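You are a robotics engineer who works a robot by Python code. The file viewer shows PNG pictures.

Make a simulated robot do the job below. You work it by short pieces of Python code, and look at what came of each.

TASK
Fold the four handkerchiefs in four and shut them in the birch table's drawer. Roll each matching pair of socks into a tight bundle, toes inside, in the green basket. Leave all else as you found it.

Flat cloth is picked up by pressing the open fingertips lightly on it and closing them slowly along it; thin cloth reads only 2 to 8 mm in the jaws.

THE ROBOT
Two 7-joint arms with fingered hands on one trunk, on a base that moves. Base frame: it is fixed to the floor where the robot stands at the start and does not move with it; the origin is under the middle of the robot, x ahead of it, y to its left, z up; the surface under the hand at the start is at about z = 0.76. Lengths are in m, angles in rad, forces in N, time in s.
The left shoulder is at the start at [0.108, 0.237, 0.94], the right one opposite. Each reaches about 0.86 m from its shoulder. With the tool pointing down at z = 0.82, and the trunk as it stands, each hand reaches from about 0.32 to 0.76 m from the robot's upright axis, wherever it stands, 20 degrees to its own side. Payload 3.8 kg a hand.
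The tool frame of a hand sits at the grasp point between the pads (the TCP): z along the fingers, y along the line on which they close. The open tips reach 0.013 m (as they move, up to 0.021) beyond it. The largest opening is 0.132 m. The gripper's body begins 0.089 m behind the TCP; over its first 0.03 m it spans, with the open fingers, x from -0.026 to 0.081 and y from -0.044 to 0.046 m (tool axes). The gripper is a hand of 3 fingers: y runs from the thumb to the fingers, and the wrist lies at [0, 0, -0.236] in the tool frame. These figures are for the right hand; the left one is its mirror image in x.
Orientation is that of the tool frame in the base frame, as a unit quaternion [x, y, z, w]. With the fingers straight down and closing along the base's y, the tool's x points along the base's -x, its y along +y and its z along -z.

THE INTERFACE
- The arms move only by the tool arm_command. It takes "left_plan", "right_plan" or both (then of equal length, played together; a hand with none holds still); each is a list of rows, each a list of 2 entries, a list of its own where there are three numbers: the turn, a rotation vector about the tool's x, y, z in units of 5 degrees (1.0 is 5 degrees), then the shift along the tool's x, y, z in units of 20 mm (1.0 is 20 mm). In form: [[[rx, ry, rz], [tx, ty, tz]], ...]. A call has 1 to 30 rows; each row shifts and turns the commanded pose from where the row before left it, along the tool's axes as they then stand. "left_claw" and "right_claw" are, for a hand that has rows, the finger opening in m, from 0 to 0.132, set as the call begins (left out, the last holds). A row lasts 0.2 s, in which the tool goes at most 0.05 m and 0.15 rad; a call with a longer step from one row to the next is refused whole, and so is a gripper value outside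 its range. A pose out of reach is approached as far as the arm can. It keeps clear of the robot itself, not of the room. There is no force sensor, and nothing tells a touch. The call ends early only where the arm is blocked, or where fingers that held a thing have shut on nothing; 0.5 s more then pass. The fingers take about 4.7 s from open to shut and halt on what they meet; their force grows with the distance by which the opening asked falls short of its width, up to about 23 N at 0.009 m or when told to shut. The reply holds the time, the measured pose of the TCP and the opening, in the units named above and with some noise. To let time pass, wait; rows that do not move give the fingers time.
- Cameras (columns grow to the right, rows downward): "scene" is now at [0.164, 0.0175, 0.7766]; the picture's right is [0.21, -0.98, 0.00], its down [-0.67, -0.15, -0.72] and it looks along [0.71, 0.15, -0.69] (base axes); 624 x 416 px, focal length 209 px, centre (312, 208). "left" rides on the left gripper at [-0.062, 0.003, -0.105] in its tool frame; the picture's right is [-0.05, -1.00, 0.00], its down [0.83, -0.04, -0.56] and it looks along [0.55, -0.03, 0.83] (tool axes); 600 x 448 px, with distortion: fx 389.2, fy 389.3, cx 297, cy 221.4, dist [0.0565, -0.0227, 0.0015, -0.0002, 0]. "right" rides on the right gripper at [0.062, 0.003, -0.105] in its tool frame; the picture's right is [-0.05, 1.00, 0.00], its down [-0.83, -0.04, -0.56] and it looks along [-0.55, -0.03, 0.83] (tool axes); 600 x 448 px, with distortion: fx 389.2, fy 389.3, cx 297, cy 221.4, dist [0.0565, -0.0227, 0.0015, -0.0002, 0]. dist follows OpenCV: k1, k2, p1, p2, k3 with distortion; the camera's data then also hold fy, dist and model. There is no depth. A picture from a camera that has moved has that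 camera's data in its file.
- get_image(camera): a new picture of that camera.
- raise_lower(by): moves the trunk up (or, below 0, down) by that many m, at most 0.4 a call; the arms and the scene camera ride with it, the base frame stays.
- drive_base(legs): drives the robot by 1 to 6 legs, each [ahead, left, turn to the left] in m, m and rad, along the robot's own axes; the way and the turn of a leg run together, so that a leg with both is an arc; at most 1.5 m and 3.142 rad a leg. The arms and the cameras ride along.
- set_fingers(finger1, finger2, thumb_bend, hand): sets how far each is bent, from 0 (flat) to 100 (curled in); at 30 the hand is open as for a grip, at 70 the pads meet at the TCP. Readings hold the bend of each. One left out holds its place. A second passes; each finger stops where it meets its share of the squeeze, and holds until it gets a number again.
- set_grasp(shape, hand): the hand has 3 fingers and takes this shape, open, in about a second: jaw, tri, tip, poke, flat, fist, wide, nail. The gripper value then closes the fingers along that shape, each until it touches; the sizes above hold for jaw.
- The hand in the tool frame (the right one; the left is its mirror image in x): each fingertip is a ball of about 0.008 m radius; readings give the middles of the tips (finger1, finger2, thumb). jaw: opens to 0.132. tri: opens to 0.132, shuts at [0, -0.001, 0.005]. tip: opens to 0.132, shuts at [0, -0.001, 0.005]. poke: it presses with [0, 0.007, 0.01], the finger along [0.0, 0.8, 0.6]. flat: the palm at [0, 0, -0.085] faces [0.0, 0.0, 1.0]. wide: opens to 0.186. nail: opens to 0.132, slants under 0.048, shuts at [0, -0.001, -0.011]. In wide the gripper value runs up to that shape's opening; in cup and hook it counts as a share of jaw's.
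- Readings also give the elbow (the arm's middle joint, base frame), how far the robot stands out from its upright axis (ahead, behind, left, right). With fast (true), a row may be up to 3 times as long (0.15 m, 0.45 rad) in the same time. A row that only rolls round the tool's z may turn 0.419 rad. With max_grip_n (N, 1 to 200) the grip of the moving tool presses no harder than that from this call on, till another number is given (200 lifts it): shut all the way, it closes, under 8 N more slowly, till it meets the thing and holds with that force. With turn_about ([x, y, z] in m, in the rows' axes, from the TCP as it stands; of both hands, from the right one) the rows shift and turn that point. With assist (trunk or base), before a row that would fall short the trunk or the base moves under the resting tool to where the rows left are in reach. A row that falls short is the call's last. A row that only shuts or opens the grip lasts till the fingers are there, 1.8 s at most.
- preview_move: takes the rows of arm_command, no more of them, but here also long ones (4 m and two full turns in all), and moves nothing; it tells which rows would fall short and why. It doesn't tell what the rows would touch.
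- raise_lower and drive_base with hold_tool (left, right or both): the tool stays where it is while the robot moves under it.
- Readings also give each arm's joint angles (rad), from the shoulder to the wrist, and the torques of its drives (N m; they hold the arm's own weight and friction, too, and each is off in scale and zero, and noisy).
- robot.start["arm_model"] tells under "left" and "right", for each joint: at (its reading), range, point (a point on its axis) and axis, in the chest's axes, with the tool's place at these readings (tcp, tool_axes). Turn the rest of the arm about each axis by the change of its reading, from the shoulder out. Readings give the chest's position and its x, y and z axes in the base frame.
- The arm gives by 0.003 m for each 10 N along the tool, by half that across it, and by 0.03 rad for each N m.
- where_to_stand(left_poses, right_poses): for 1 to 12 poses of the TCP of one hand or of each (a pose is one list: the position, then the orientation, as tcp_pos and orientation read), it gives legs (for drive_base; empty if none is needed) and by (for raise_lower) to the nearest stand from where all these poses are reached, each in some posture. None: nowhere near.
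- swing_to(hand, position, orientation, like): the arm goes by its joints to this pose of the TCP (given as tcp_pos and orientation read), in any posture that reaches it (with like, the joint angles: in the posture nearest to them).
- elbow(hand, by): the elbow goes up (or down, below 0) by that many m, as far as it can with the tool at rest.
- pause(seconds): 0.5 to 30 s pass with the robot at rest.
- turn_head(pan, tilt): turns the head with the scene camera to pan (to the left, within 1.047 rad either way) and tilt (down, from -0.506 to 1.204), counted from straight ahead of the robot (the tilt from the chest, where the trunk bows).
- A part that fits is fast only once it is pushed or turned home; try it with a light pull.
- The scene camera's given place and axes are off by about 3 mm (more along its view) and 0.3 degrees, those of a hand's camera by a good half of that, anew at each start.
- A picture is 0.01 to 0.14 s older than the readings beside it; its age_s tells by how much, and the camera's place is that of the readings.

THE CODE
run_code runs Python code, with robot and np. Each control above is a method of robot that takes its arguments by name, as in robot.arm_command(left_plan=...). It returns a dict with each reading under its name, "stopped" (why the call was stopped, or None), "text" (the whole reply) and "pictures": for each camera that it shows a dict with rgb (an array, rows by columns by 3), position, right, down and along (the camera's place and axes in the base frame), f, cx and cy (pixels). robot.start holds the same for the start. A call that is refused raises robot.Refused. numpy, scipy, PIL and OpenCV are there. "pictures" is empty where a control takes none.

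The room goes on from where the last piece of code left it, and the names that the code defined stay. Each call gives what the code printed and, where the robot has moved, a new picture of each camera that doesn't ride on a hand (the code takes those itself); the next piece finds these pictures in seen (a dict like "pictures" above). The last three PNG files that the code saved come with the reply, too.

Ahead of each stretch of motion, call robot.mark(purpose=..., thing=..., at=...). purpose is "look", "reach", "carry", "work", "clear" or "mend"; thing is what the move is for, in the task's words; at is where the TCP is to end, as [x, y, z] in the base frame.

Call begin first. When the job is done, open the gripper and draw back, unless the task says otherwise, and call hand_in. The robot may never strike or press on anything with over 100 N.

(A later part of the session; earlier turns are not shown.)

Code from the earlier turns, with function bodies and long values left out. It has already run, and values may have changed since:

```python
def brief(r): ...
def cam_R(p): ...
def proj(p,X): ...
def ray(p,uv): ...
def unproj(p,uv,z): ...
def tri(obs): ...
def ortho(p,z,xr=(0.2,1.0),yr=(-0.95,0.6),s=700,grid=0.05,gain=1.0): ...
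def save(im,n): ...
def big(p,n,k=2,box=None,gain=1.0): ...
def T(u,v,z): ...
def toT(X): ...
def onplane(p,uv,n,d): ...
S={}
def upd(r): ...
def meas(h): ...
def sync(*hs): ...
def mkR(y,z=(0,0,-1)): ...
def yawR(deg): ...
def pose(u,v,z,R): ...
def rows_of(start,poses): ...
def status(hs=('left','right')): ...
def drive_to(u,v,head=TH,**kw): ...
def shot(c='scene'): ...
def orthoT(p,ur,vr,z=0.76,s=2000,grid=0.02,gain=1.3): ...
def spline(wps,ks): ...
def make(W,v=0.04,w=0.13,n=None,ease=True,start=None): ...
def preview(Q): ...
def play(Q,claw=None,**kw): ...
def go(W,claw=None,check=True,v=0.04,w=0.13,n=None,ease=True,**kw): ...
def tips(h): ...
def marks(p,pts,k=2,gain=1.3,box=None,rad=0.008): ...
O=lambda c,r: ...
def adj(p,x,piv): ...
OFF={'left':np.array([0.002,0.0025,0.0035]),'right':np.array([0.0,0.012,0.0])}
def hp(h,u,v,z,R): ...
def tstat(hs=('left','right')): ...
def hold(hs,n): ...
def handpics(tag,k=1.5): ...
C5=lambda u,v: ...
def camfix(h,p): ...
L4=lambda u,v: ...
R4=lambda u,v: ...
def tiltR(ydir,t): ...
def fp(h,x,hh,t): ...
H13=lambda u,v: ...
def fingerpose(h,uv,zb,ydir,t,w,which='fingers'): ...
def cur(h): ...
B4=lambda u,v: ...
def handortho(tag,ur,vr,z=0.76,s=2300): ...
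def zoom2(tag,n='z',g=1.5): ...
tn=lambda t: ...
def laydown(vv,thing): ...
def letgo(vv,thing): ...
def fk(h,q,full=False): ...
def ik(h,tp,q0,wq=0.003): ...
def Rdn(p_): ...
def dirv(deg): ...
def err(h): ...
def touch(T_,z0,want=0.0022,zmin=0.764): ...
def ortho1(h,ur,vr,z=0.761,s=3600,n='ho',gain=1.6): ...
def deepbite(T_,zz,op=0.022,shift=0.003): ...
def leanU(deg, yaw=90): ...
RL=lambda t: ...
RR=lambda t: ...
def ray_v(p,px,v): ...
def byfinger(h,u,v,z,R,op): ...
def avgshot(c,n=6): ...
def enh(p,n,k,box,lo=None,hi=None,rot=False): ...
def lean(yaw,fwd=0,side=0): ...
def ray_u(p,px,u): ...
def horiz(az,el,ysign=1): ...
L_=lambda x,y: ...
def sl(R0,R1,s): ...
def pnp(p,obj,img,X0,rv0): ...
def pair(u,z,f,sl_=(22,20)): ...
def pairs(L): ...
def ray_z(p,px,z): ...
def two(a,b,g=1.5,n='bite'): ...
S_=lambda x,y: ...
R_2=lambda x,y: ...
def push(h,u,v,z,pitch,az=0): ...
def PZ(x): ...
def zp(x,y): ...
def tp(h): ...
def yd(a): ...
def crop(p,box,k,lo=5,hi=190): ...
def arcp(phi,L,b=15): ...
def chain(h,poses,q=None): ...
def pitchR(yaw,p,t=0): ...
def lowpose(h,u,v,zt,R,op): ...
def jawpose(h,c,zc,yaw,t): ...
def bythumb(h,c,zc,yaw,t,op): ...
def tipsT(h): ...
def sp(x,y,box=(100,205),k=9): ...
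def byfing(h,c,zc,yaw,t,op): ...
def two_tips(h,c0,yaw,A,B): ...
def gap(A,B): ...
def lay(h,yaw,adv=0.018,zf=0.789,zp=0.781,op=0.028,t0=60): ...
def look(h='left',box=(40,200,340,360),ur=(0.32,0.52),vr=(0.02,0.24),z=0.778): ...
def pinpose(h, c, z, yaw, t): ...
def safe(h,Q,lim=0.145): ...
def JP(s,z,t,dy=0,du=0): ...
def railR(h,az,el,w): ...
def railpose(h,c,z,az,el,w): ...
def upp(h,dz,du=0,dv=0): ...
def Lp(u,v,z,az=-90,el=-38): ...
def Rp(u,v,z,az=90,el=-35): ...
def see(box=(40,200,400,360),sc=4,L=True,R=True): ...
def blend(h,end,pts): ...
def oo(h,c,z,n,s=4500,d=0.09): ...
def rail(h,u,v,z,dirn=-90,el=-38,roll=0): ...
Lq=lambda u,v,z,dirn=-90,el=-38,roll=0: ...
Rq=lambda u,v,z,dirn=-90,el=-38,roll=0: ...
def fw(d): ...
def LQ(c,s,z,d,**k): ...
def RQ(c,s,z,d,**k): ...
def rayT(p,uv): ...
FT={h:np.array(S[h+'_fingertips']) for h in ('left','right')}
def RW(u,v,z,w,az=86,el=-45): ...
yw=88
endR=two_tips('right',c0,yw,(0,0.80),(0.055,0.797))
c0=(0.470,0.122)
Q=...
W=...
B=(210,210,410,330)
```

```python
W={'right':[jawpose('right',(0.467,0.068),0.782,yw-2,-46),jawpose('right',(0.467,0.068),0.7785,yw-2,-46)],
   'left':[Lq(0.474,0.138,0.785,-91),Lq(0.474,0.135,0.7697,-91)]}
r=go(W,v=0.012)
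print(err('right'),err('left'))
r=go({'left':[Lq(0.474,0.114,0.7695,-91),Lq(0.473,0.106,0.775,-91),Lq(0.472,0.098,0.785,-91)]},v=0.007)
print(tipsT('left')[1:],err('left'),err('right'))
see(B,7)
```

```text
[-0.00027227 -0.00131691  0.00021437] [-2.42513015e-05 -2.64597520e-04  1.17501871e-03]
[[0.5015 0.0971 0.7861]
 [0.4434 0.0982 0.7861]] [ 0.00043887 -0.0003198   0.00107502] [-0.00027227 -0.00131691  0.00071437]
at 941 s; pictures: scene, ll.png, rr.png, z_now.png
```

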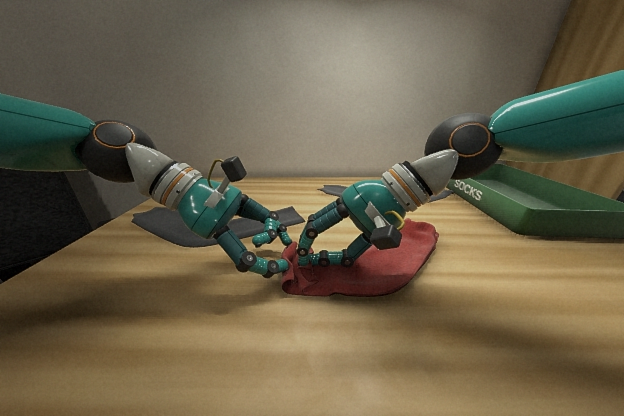

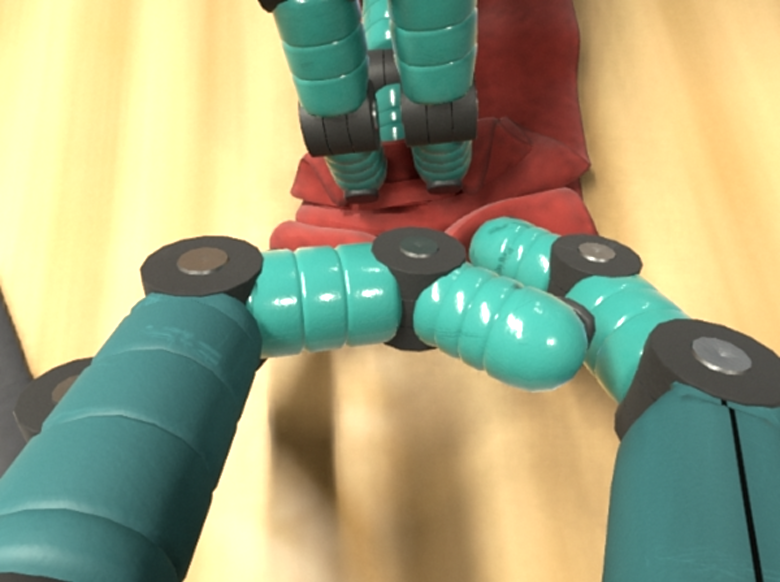

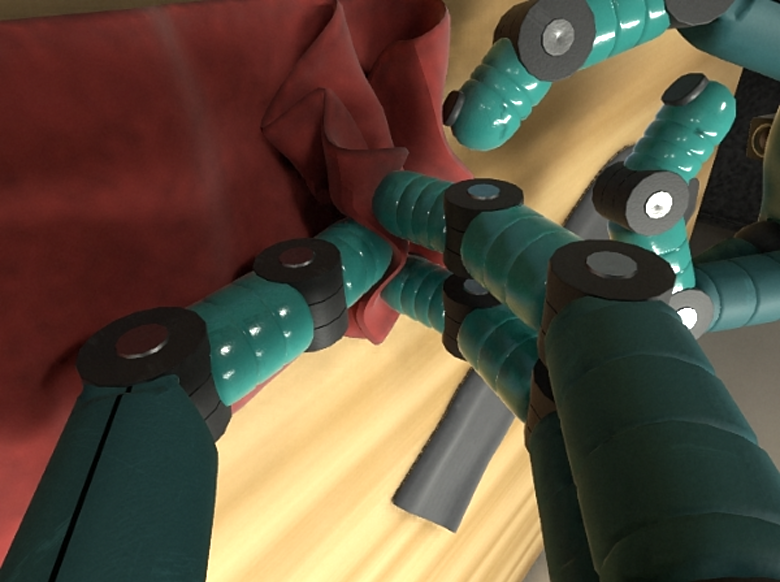

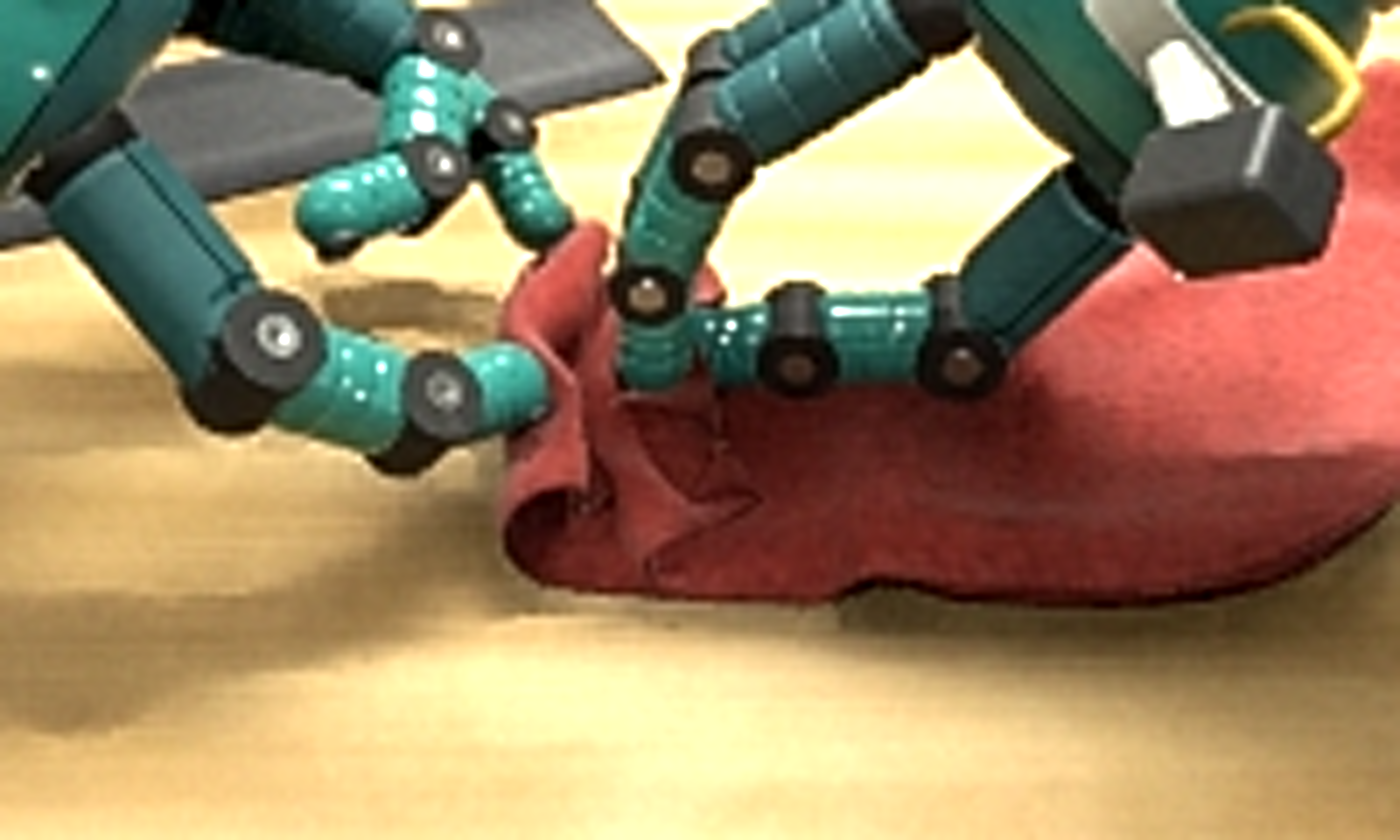

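```python
n=10
QR=[jawpose('right',(0.467,0.068-x),0.7785+z,yw-2,-46) for x,z in zip([.002,.005,.009,.014,.020,.026,.032,.038,.043,.046],[.002,.004,.006,.008,.010,.012,.014,.016,.018,.02])]
QL=[Lq(0.472,v,z,-91) for v,z in zip([.096,.094,.091,.088,.085,.082,.079,.076,.074,.073],[.786,.787,.788,.788,.788,.7875,.787,.786,.785,.784])]
r=play({'right':QR,'left':QL},{'right':0.022})
print(tipsT('left')[1:],err('left'),S['right_fingertips'])
see(B,7)
```

```text
[[0.5016 0.0716 0.7851]
 [0.4435 0.0727 0.7851]] [ 0.00053202 -0.00085098  0.00107502] [[0.0126, 0.0196, 0.0047], [-0.0118, 0.019, 0.0059], [0.0002, -0.0203, 0.0042]]
at 943 s; pictures: scene, ll.png, rr.png, z_now.png
```

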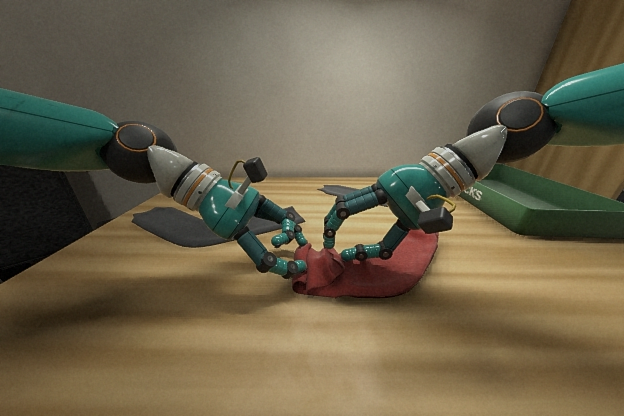

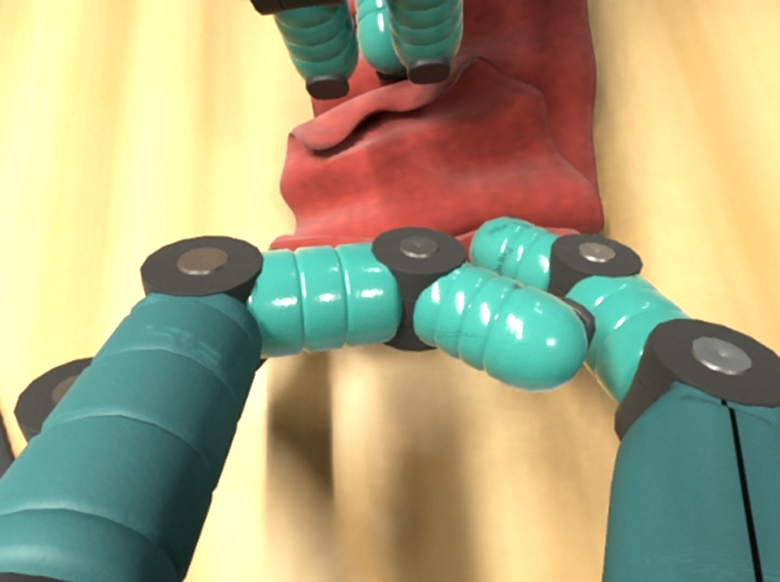

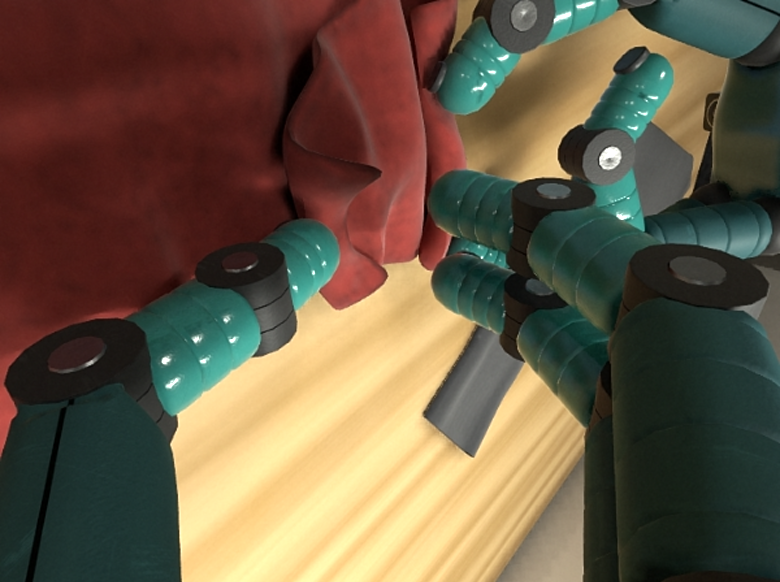

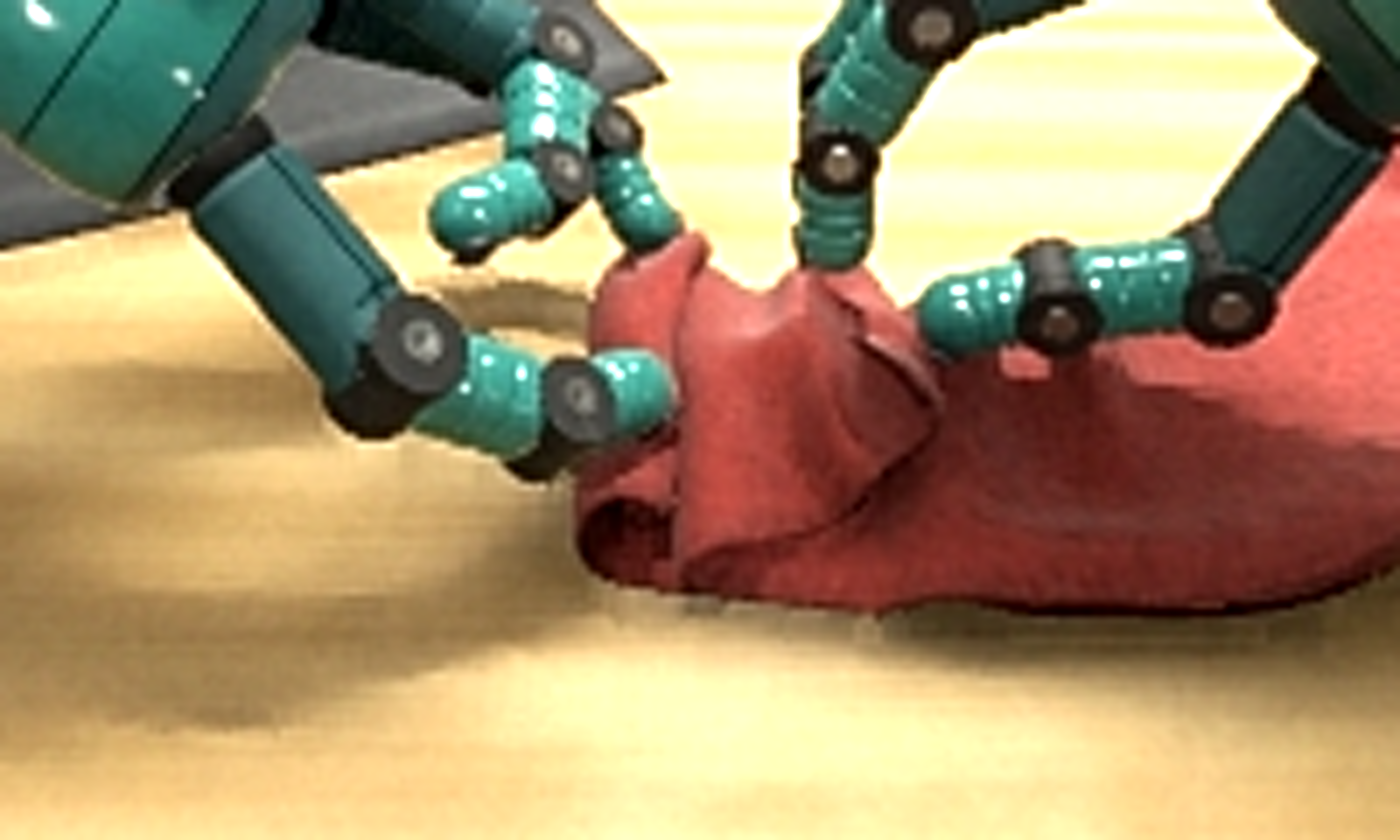

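```python
r=go({'right':blend('right',Rp(0.464,0.012,0.805,88,-36),[(0.465,0.008,0.812)])},claw={'right':0.013},v=0.02,w=0.13)
upd(robot.set_fingers(finger1=100,hand='right'))
FT={h:np.array(S[h+'_fingertips']) for h in ('left','right')};print(FT)
see(B,7,L=False,R=False);oo('right',(0.465,0.04),0.775,'hoR',d=0.07,s=5500);oo('left',(0.465,0.04),0.775,'hoL',d=0.07,s=5500)
```

```text
{'left': array([[-0.0121, -0.0225, -0.0439],
       [ 0.0122,  0.0272,  0.0055],
       [-0.0004, -0.0295,  0.0039]]), 'right': array([[ 0.0116, -0.0143, -0.0106],
       [-0.0117,  0.0138,  0.0047],
       [ 0.0004, -0.0175,  0.0042]])}
at 947 s; pictures: scene, z_now.png, hoR.png, hoL.png
```

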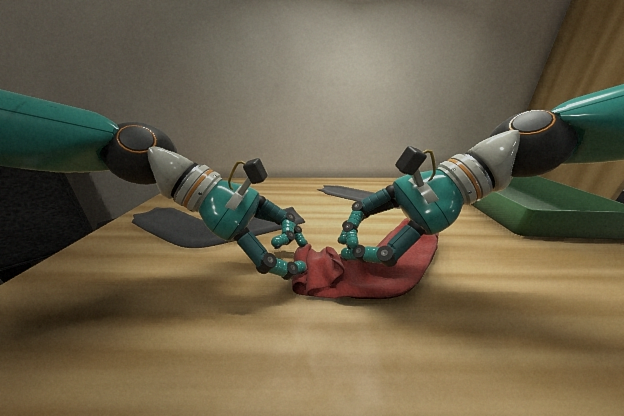

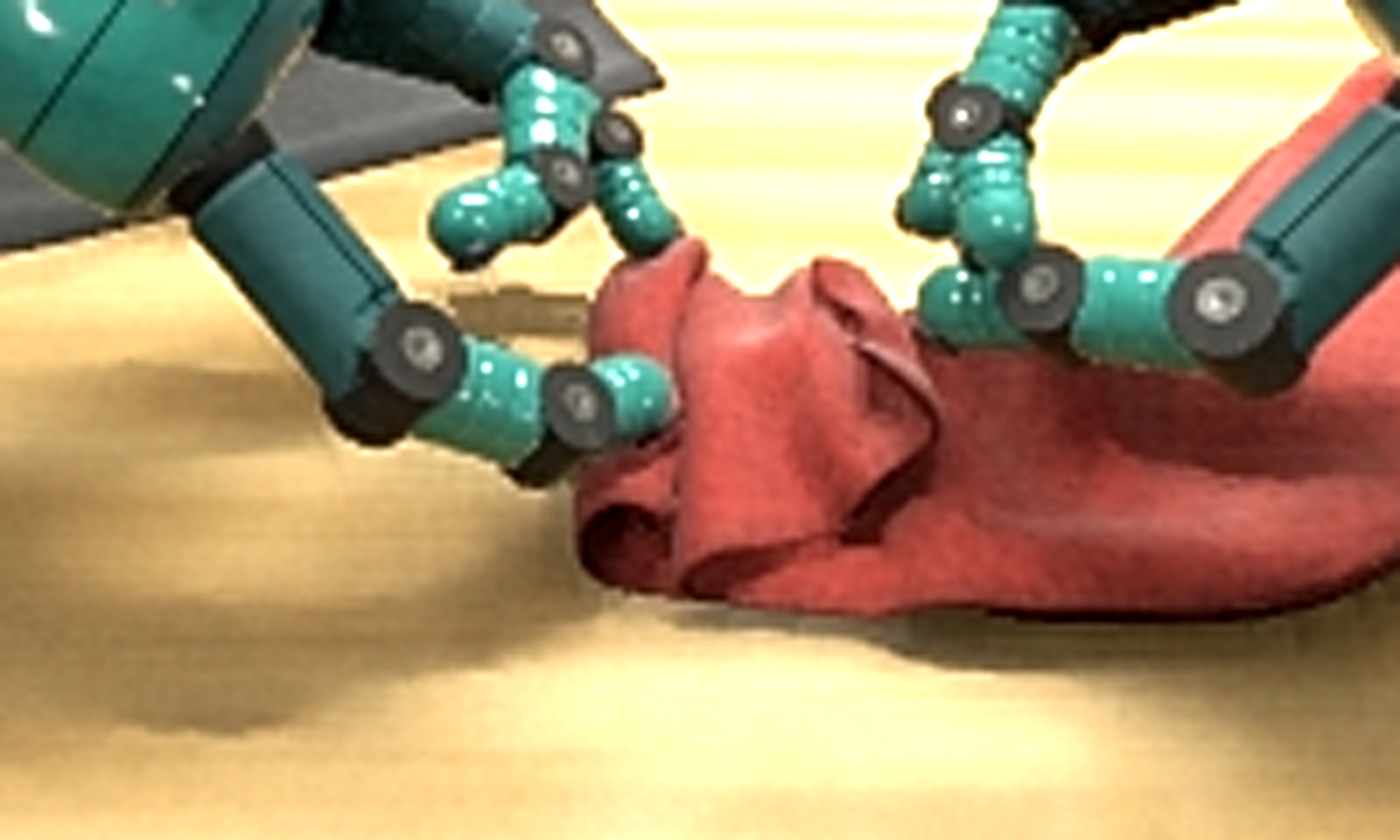

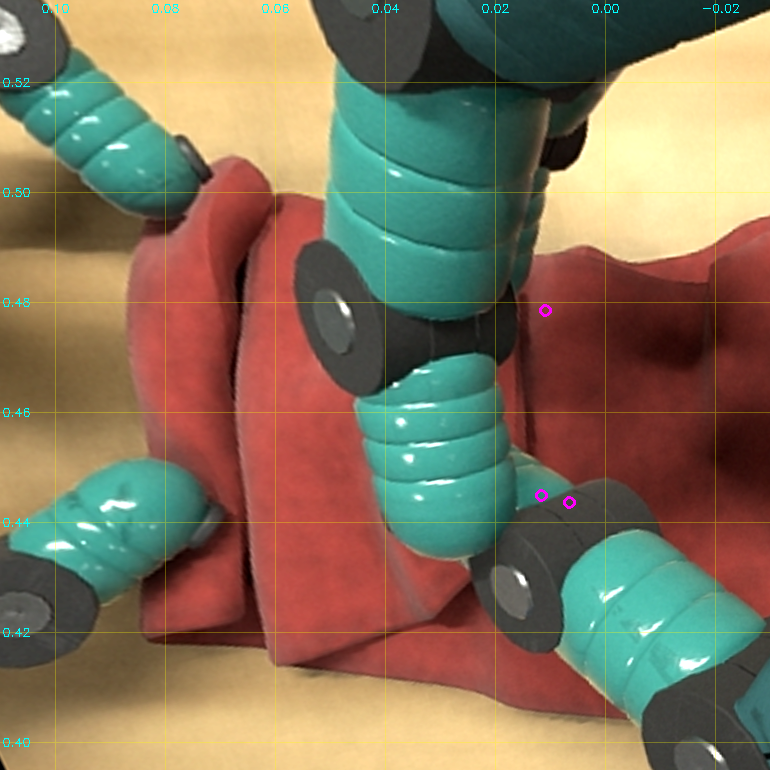

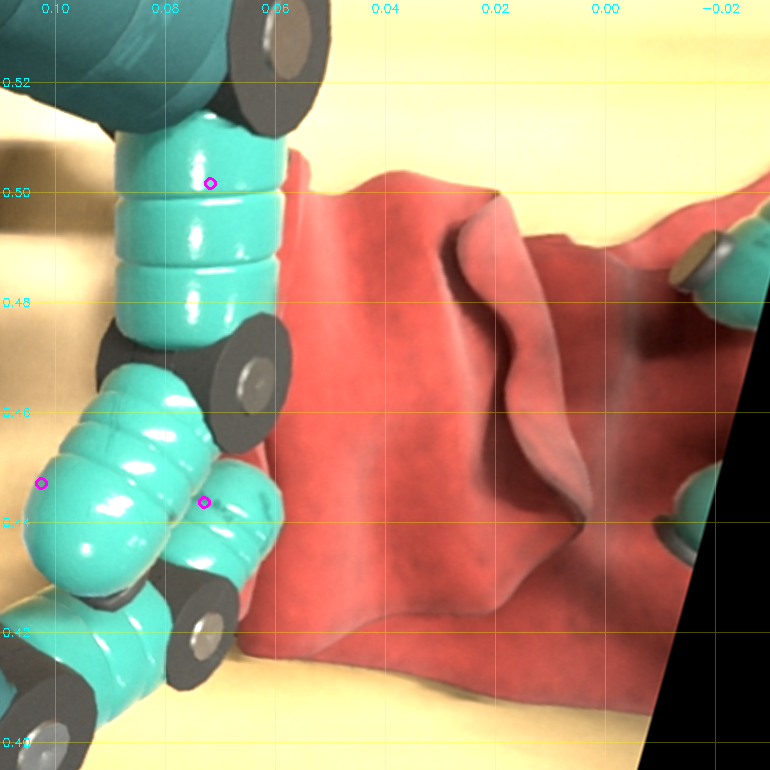

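```python
def RQ(c,s,z,d,**k): p=np.array(c)+fw(d)*s;return Rq(p[0],p[1],z,max(min(d,-62),-100) ,**k)
c=(0.461,0.023);d=-86
r=go({'right':[RQ(c,0.002,0.795,d),RQ(c,0,0.786,d),RQ(c,0,0.7755,d)]},v=0.012)
print(tipsT('right')[1:],err('right'))
r=go({'left':[Lq(0.47,0.081,0.795,-91),Lq(0.465,0.101,0.79,-90),Lq(0.462,0.106,0.7697,-90)]},v=0.016)
r=go({'left':[Lq(0.461,0.09,0.7695,-90),Lq(0.46,0.073,0.7697,-89),Lq(0.459,0.064,0.776,-88),Lq(0.459,0.055,0.786,-86)]},v=0.008)
print(tipsT('left')[1:],err('left'),err('right'))
B=(230,210,430,330)
see(B,7)
```

```text
[[0.4772 0.0235 0.776 ]
 [0.4447 0.021  0.7755]] [-0.0005888  -0.00065392  0.00048506]
[[0.4882 0.0558 0.7874]
 [0.4303 0.052  0.7874]] [ 0.00024395 -0.00105498  0.00137502] [-6.87444496e-04 -6.70336555e-04 -1.49417736e-05]
at 953 s; pictures: scene, ll.png, rr.png, z_now.png
```

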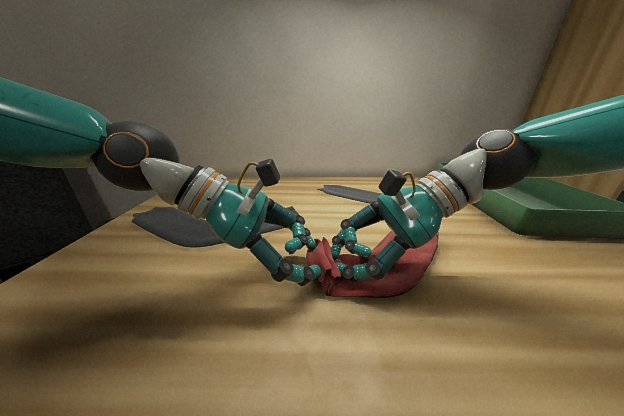

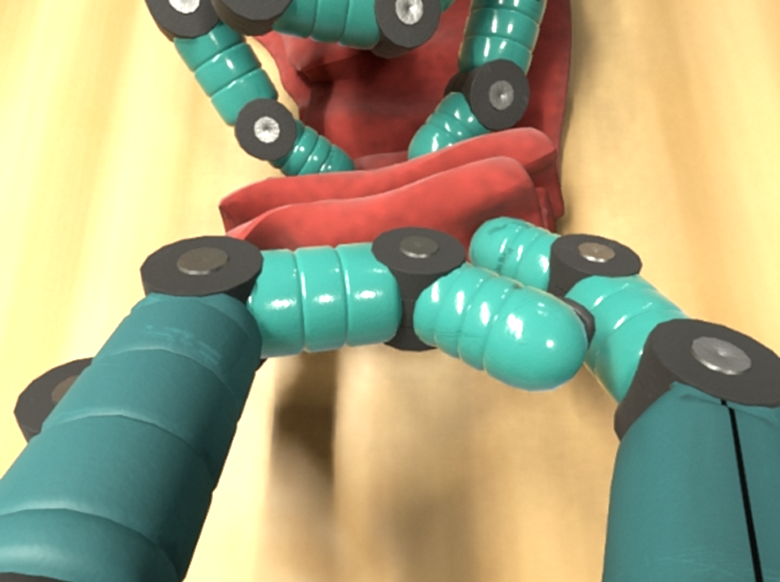

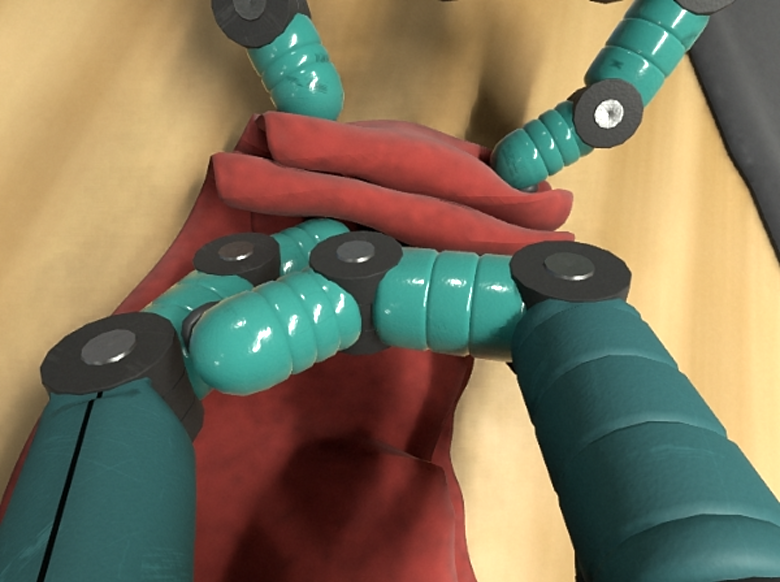

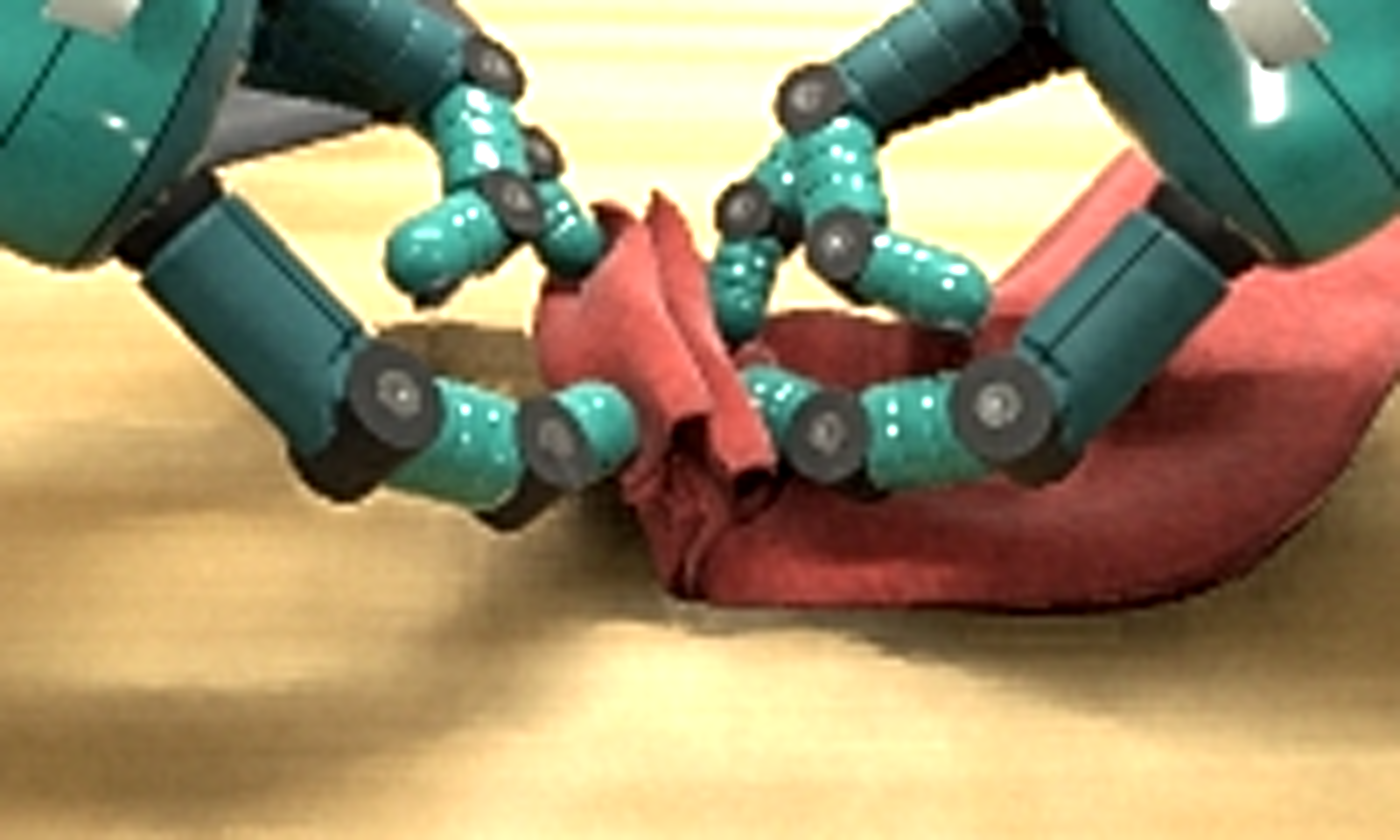

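```python
W={'left':[LQ(c,-0.022,0.796,-85),LQ(c,-0.007,0.8015,-83),LQ(c,0.009,0.8015,-81)],
   'right':[RQ(c,0.003,0.779,-85),RQ(c,0.018,0.780,-83),RQ(c,0.036,0.781,-81)]}
r=go(W,v=0.008)
print(tipsT('left')[1:],err('left'),err('right'))
see(B,7)
```

```text
[[0.491  0.0178 0.8024]
 [0.4335 0.009  0.8024]] [-0.00016707 -0.00069882  0.00087502] [-0.00080999 -0.00116605  0.00028506]
at 955 s; pictures: scene, ll.png, rr.png, z_now.png
```

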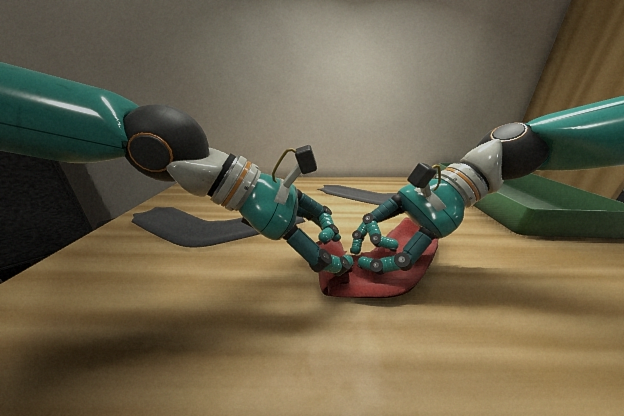

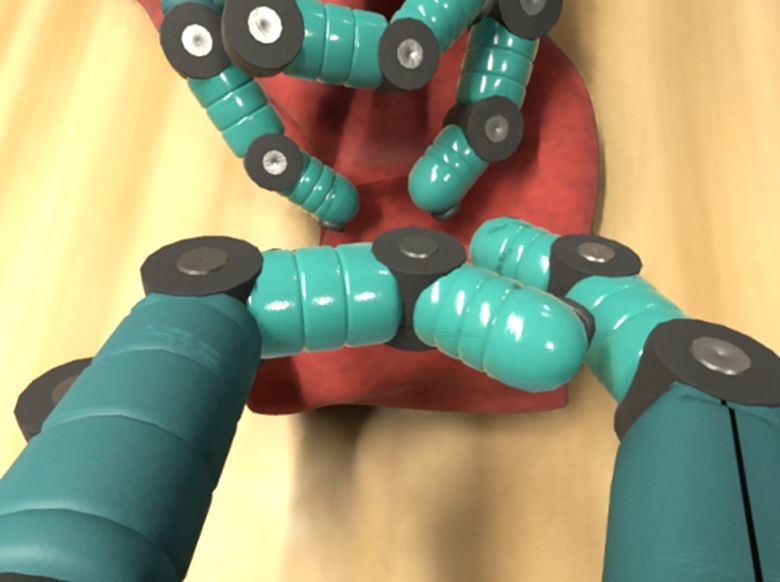

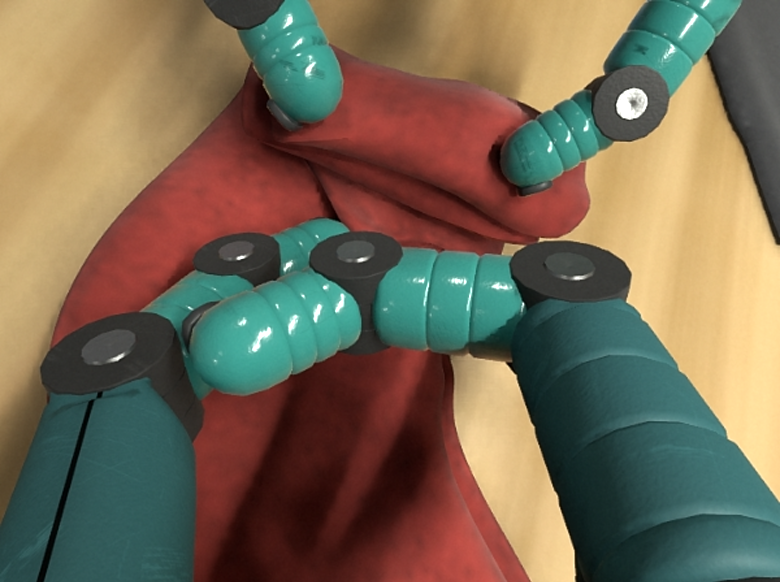

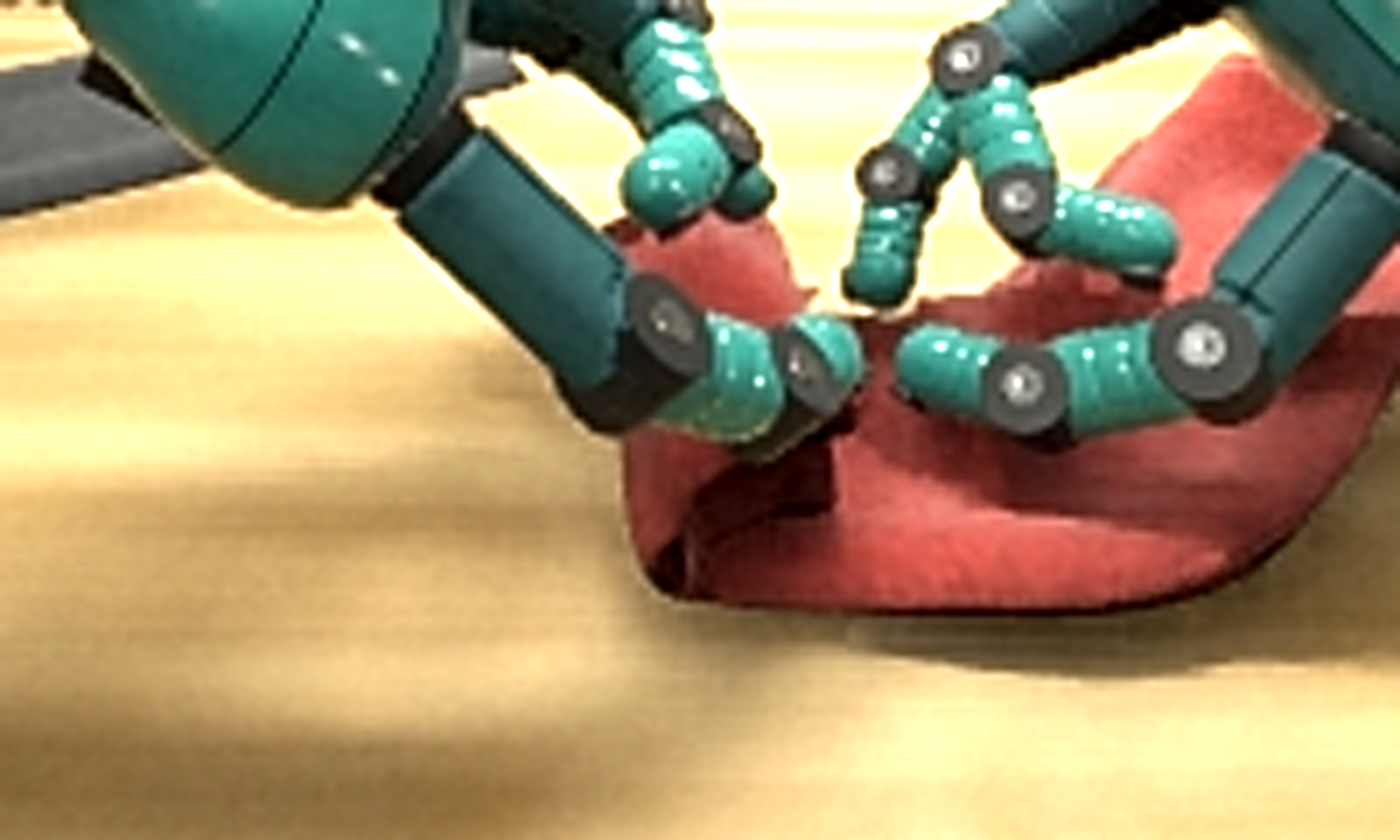

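```python
W={'left':[LQ(c,0.009,0.796,-81),LQ(c,0.008,0.7895,-81)],'right':[RQ(c,0.039,0.787,-80),RQ(c,0.04,0.796,-79)]}
r=go(W,v=0.008)
print(tipsT('left')[1:],err('left'),err('right'))
see(B,7,L=False,R=False);oo('right',(0.46,0.01),0.778,'hoR',d=0.07,s=5500);oo('left',(0.46,0.01),0.778,'hoL',d=0.07,s=5500)
```

```text
[[0.4912 0.0188 0.7908]
 [0.4337 0.0102 0.7908]] [ 0.00020333 -0.00053576  0.00127502] [-2.60371253e-04 -1.17623004e-03  8.50582264e-05]
at 956 s; pictures: scene, z_now.png, hoR.png, hoL.png
```

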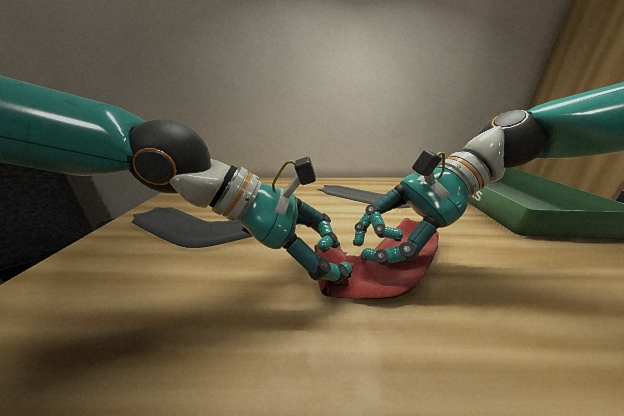

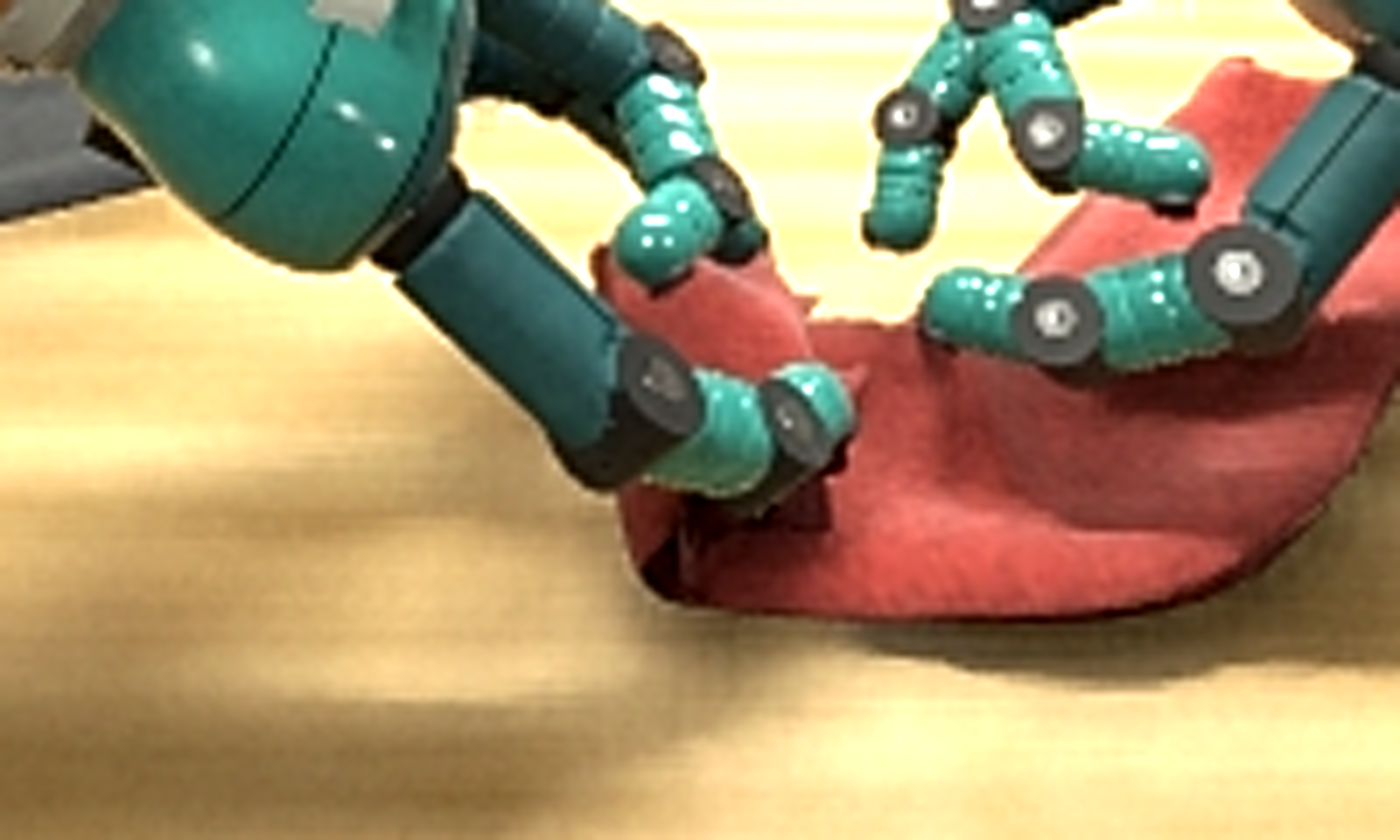

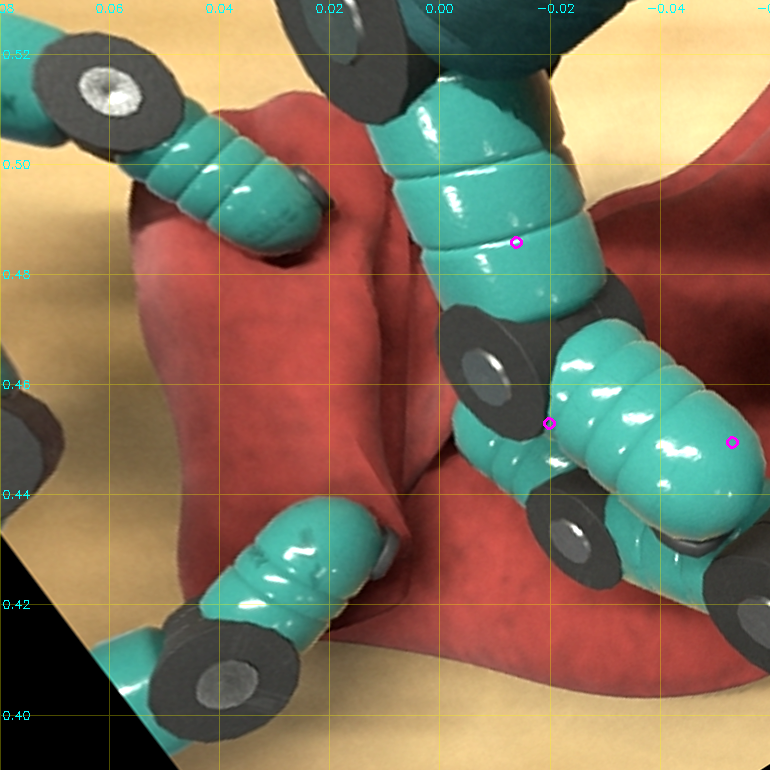

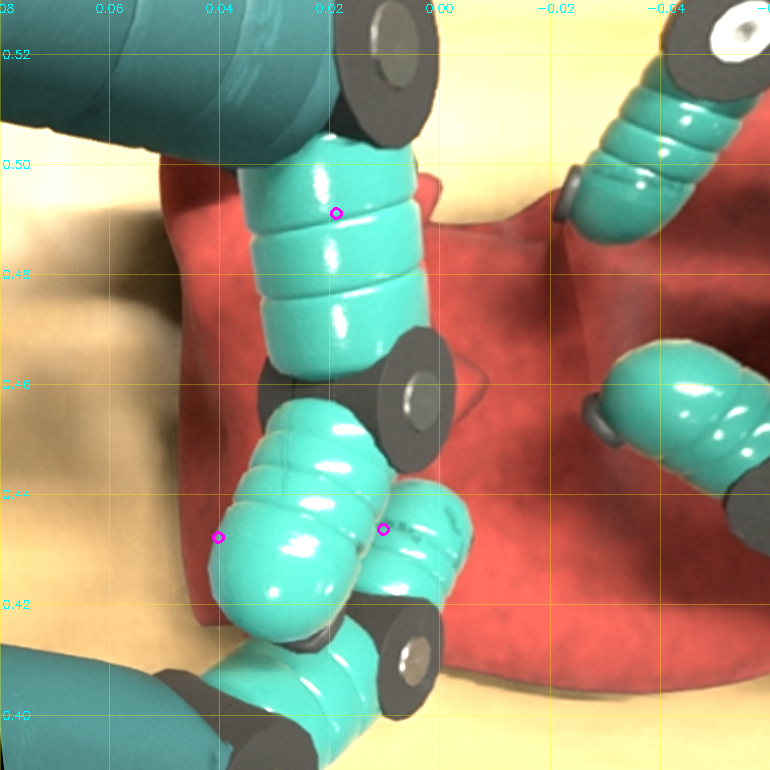

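```python
upd(robot.set_fingers(finger2=69,hand='right'))
FT['right']=np.array(S['right_fingertips']);print(FT['right'])
c=(0.463,0.009);d=-80
for s,z in[(0.012,0.794),(0,0.783)]:
    p,R=RQ(c,s,z,d);X=toT(p+R.apply(FT['right']))+OFF['right'];print(X[1:].round(4),[np.linalg.norm(X[i]-tipsT('left')[i]).round(4) for i in(1,2)])
```

```text
[[ 0.0127 -0.0209 -0.0439]
 [-0.0126  0.0104  0.0047]
 [ 0.0005 -0.0162  0.0044]]
[[ 4.797e-01 -2.000e-04  7.940e-01]
 [ 4.505e-01 -5.400e-03  7.940e-01]] [np.float64(0.0226), np.float64(0.023)]
[[0.4776 0.0116 0.783 ]
 [0.4484 0.0064 0.783 ]] [np.float64(0.0173), np.float64(0.0171)]
at 957 s; pictures: scene
```

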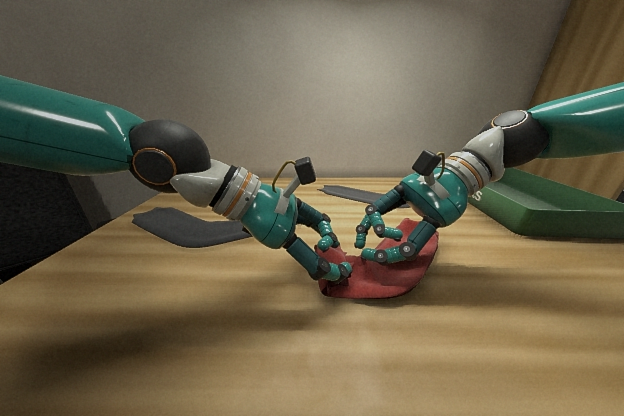

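```python
c=(0.4625,0.0125);d=-80
W={'right':[RQ(c,0.018,0.799,d),RQ(c,0.005,0.797,d),RQ(c,0,0.789,d),RQ(c,0,0.783,d)],
   'left':[LQ(c,-0.002,0.7897,-81),LQ(c,-0.005,0.7915,-81),LQ(c,-0.012,0.795,-81),LQ(c,-0.022,0.80,-82)]}
r=go(W,v=0.008)
print(tipsT('right')[1:],err('right'))
r=go({'left':[LQ(c,-0.04,0.80,-83),LQ(c,-0.055,0.787,-84),LQ(c,-0.055,0.7697,-84)]},v=0.016)
print(tipsT('left')[1:],err('left'))
see(B,7)
```

```text
[[0.4769 0.0147 0.7834]
 [0.4477 0.0096 0.7834]] [-0.00022973 -0.00034365  0.00041276]
[[0.4856 0.0695 0.7711]
 [0.4278 0.0635 0.771 ]] [-0.00010269 -0.00069952  0.00137502]
at 960 s; pictures: scene, ll.png, rr.png, z_now.png
```

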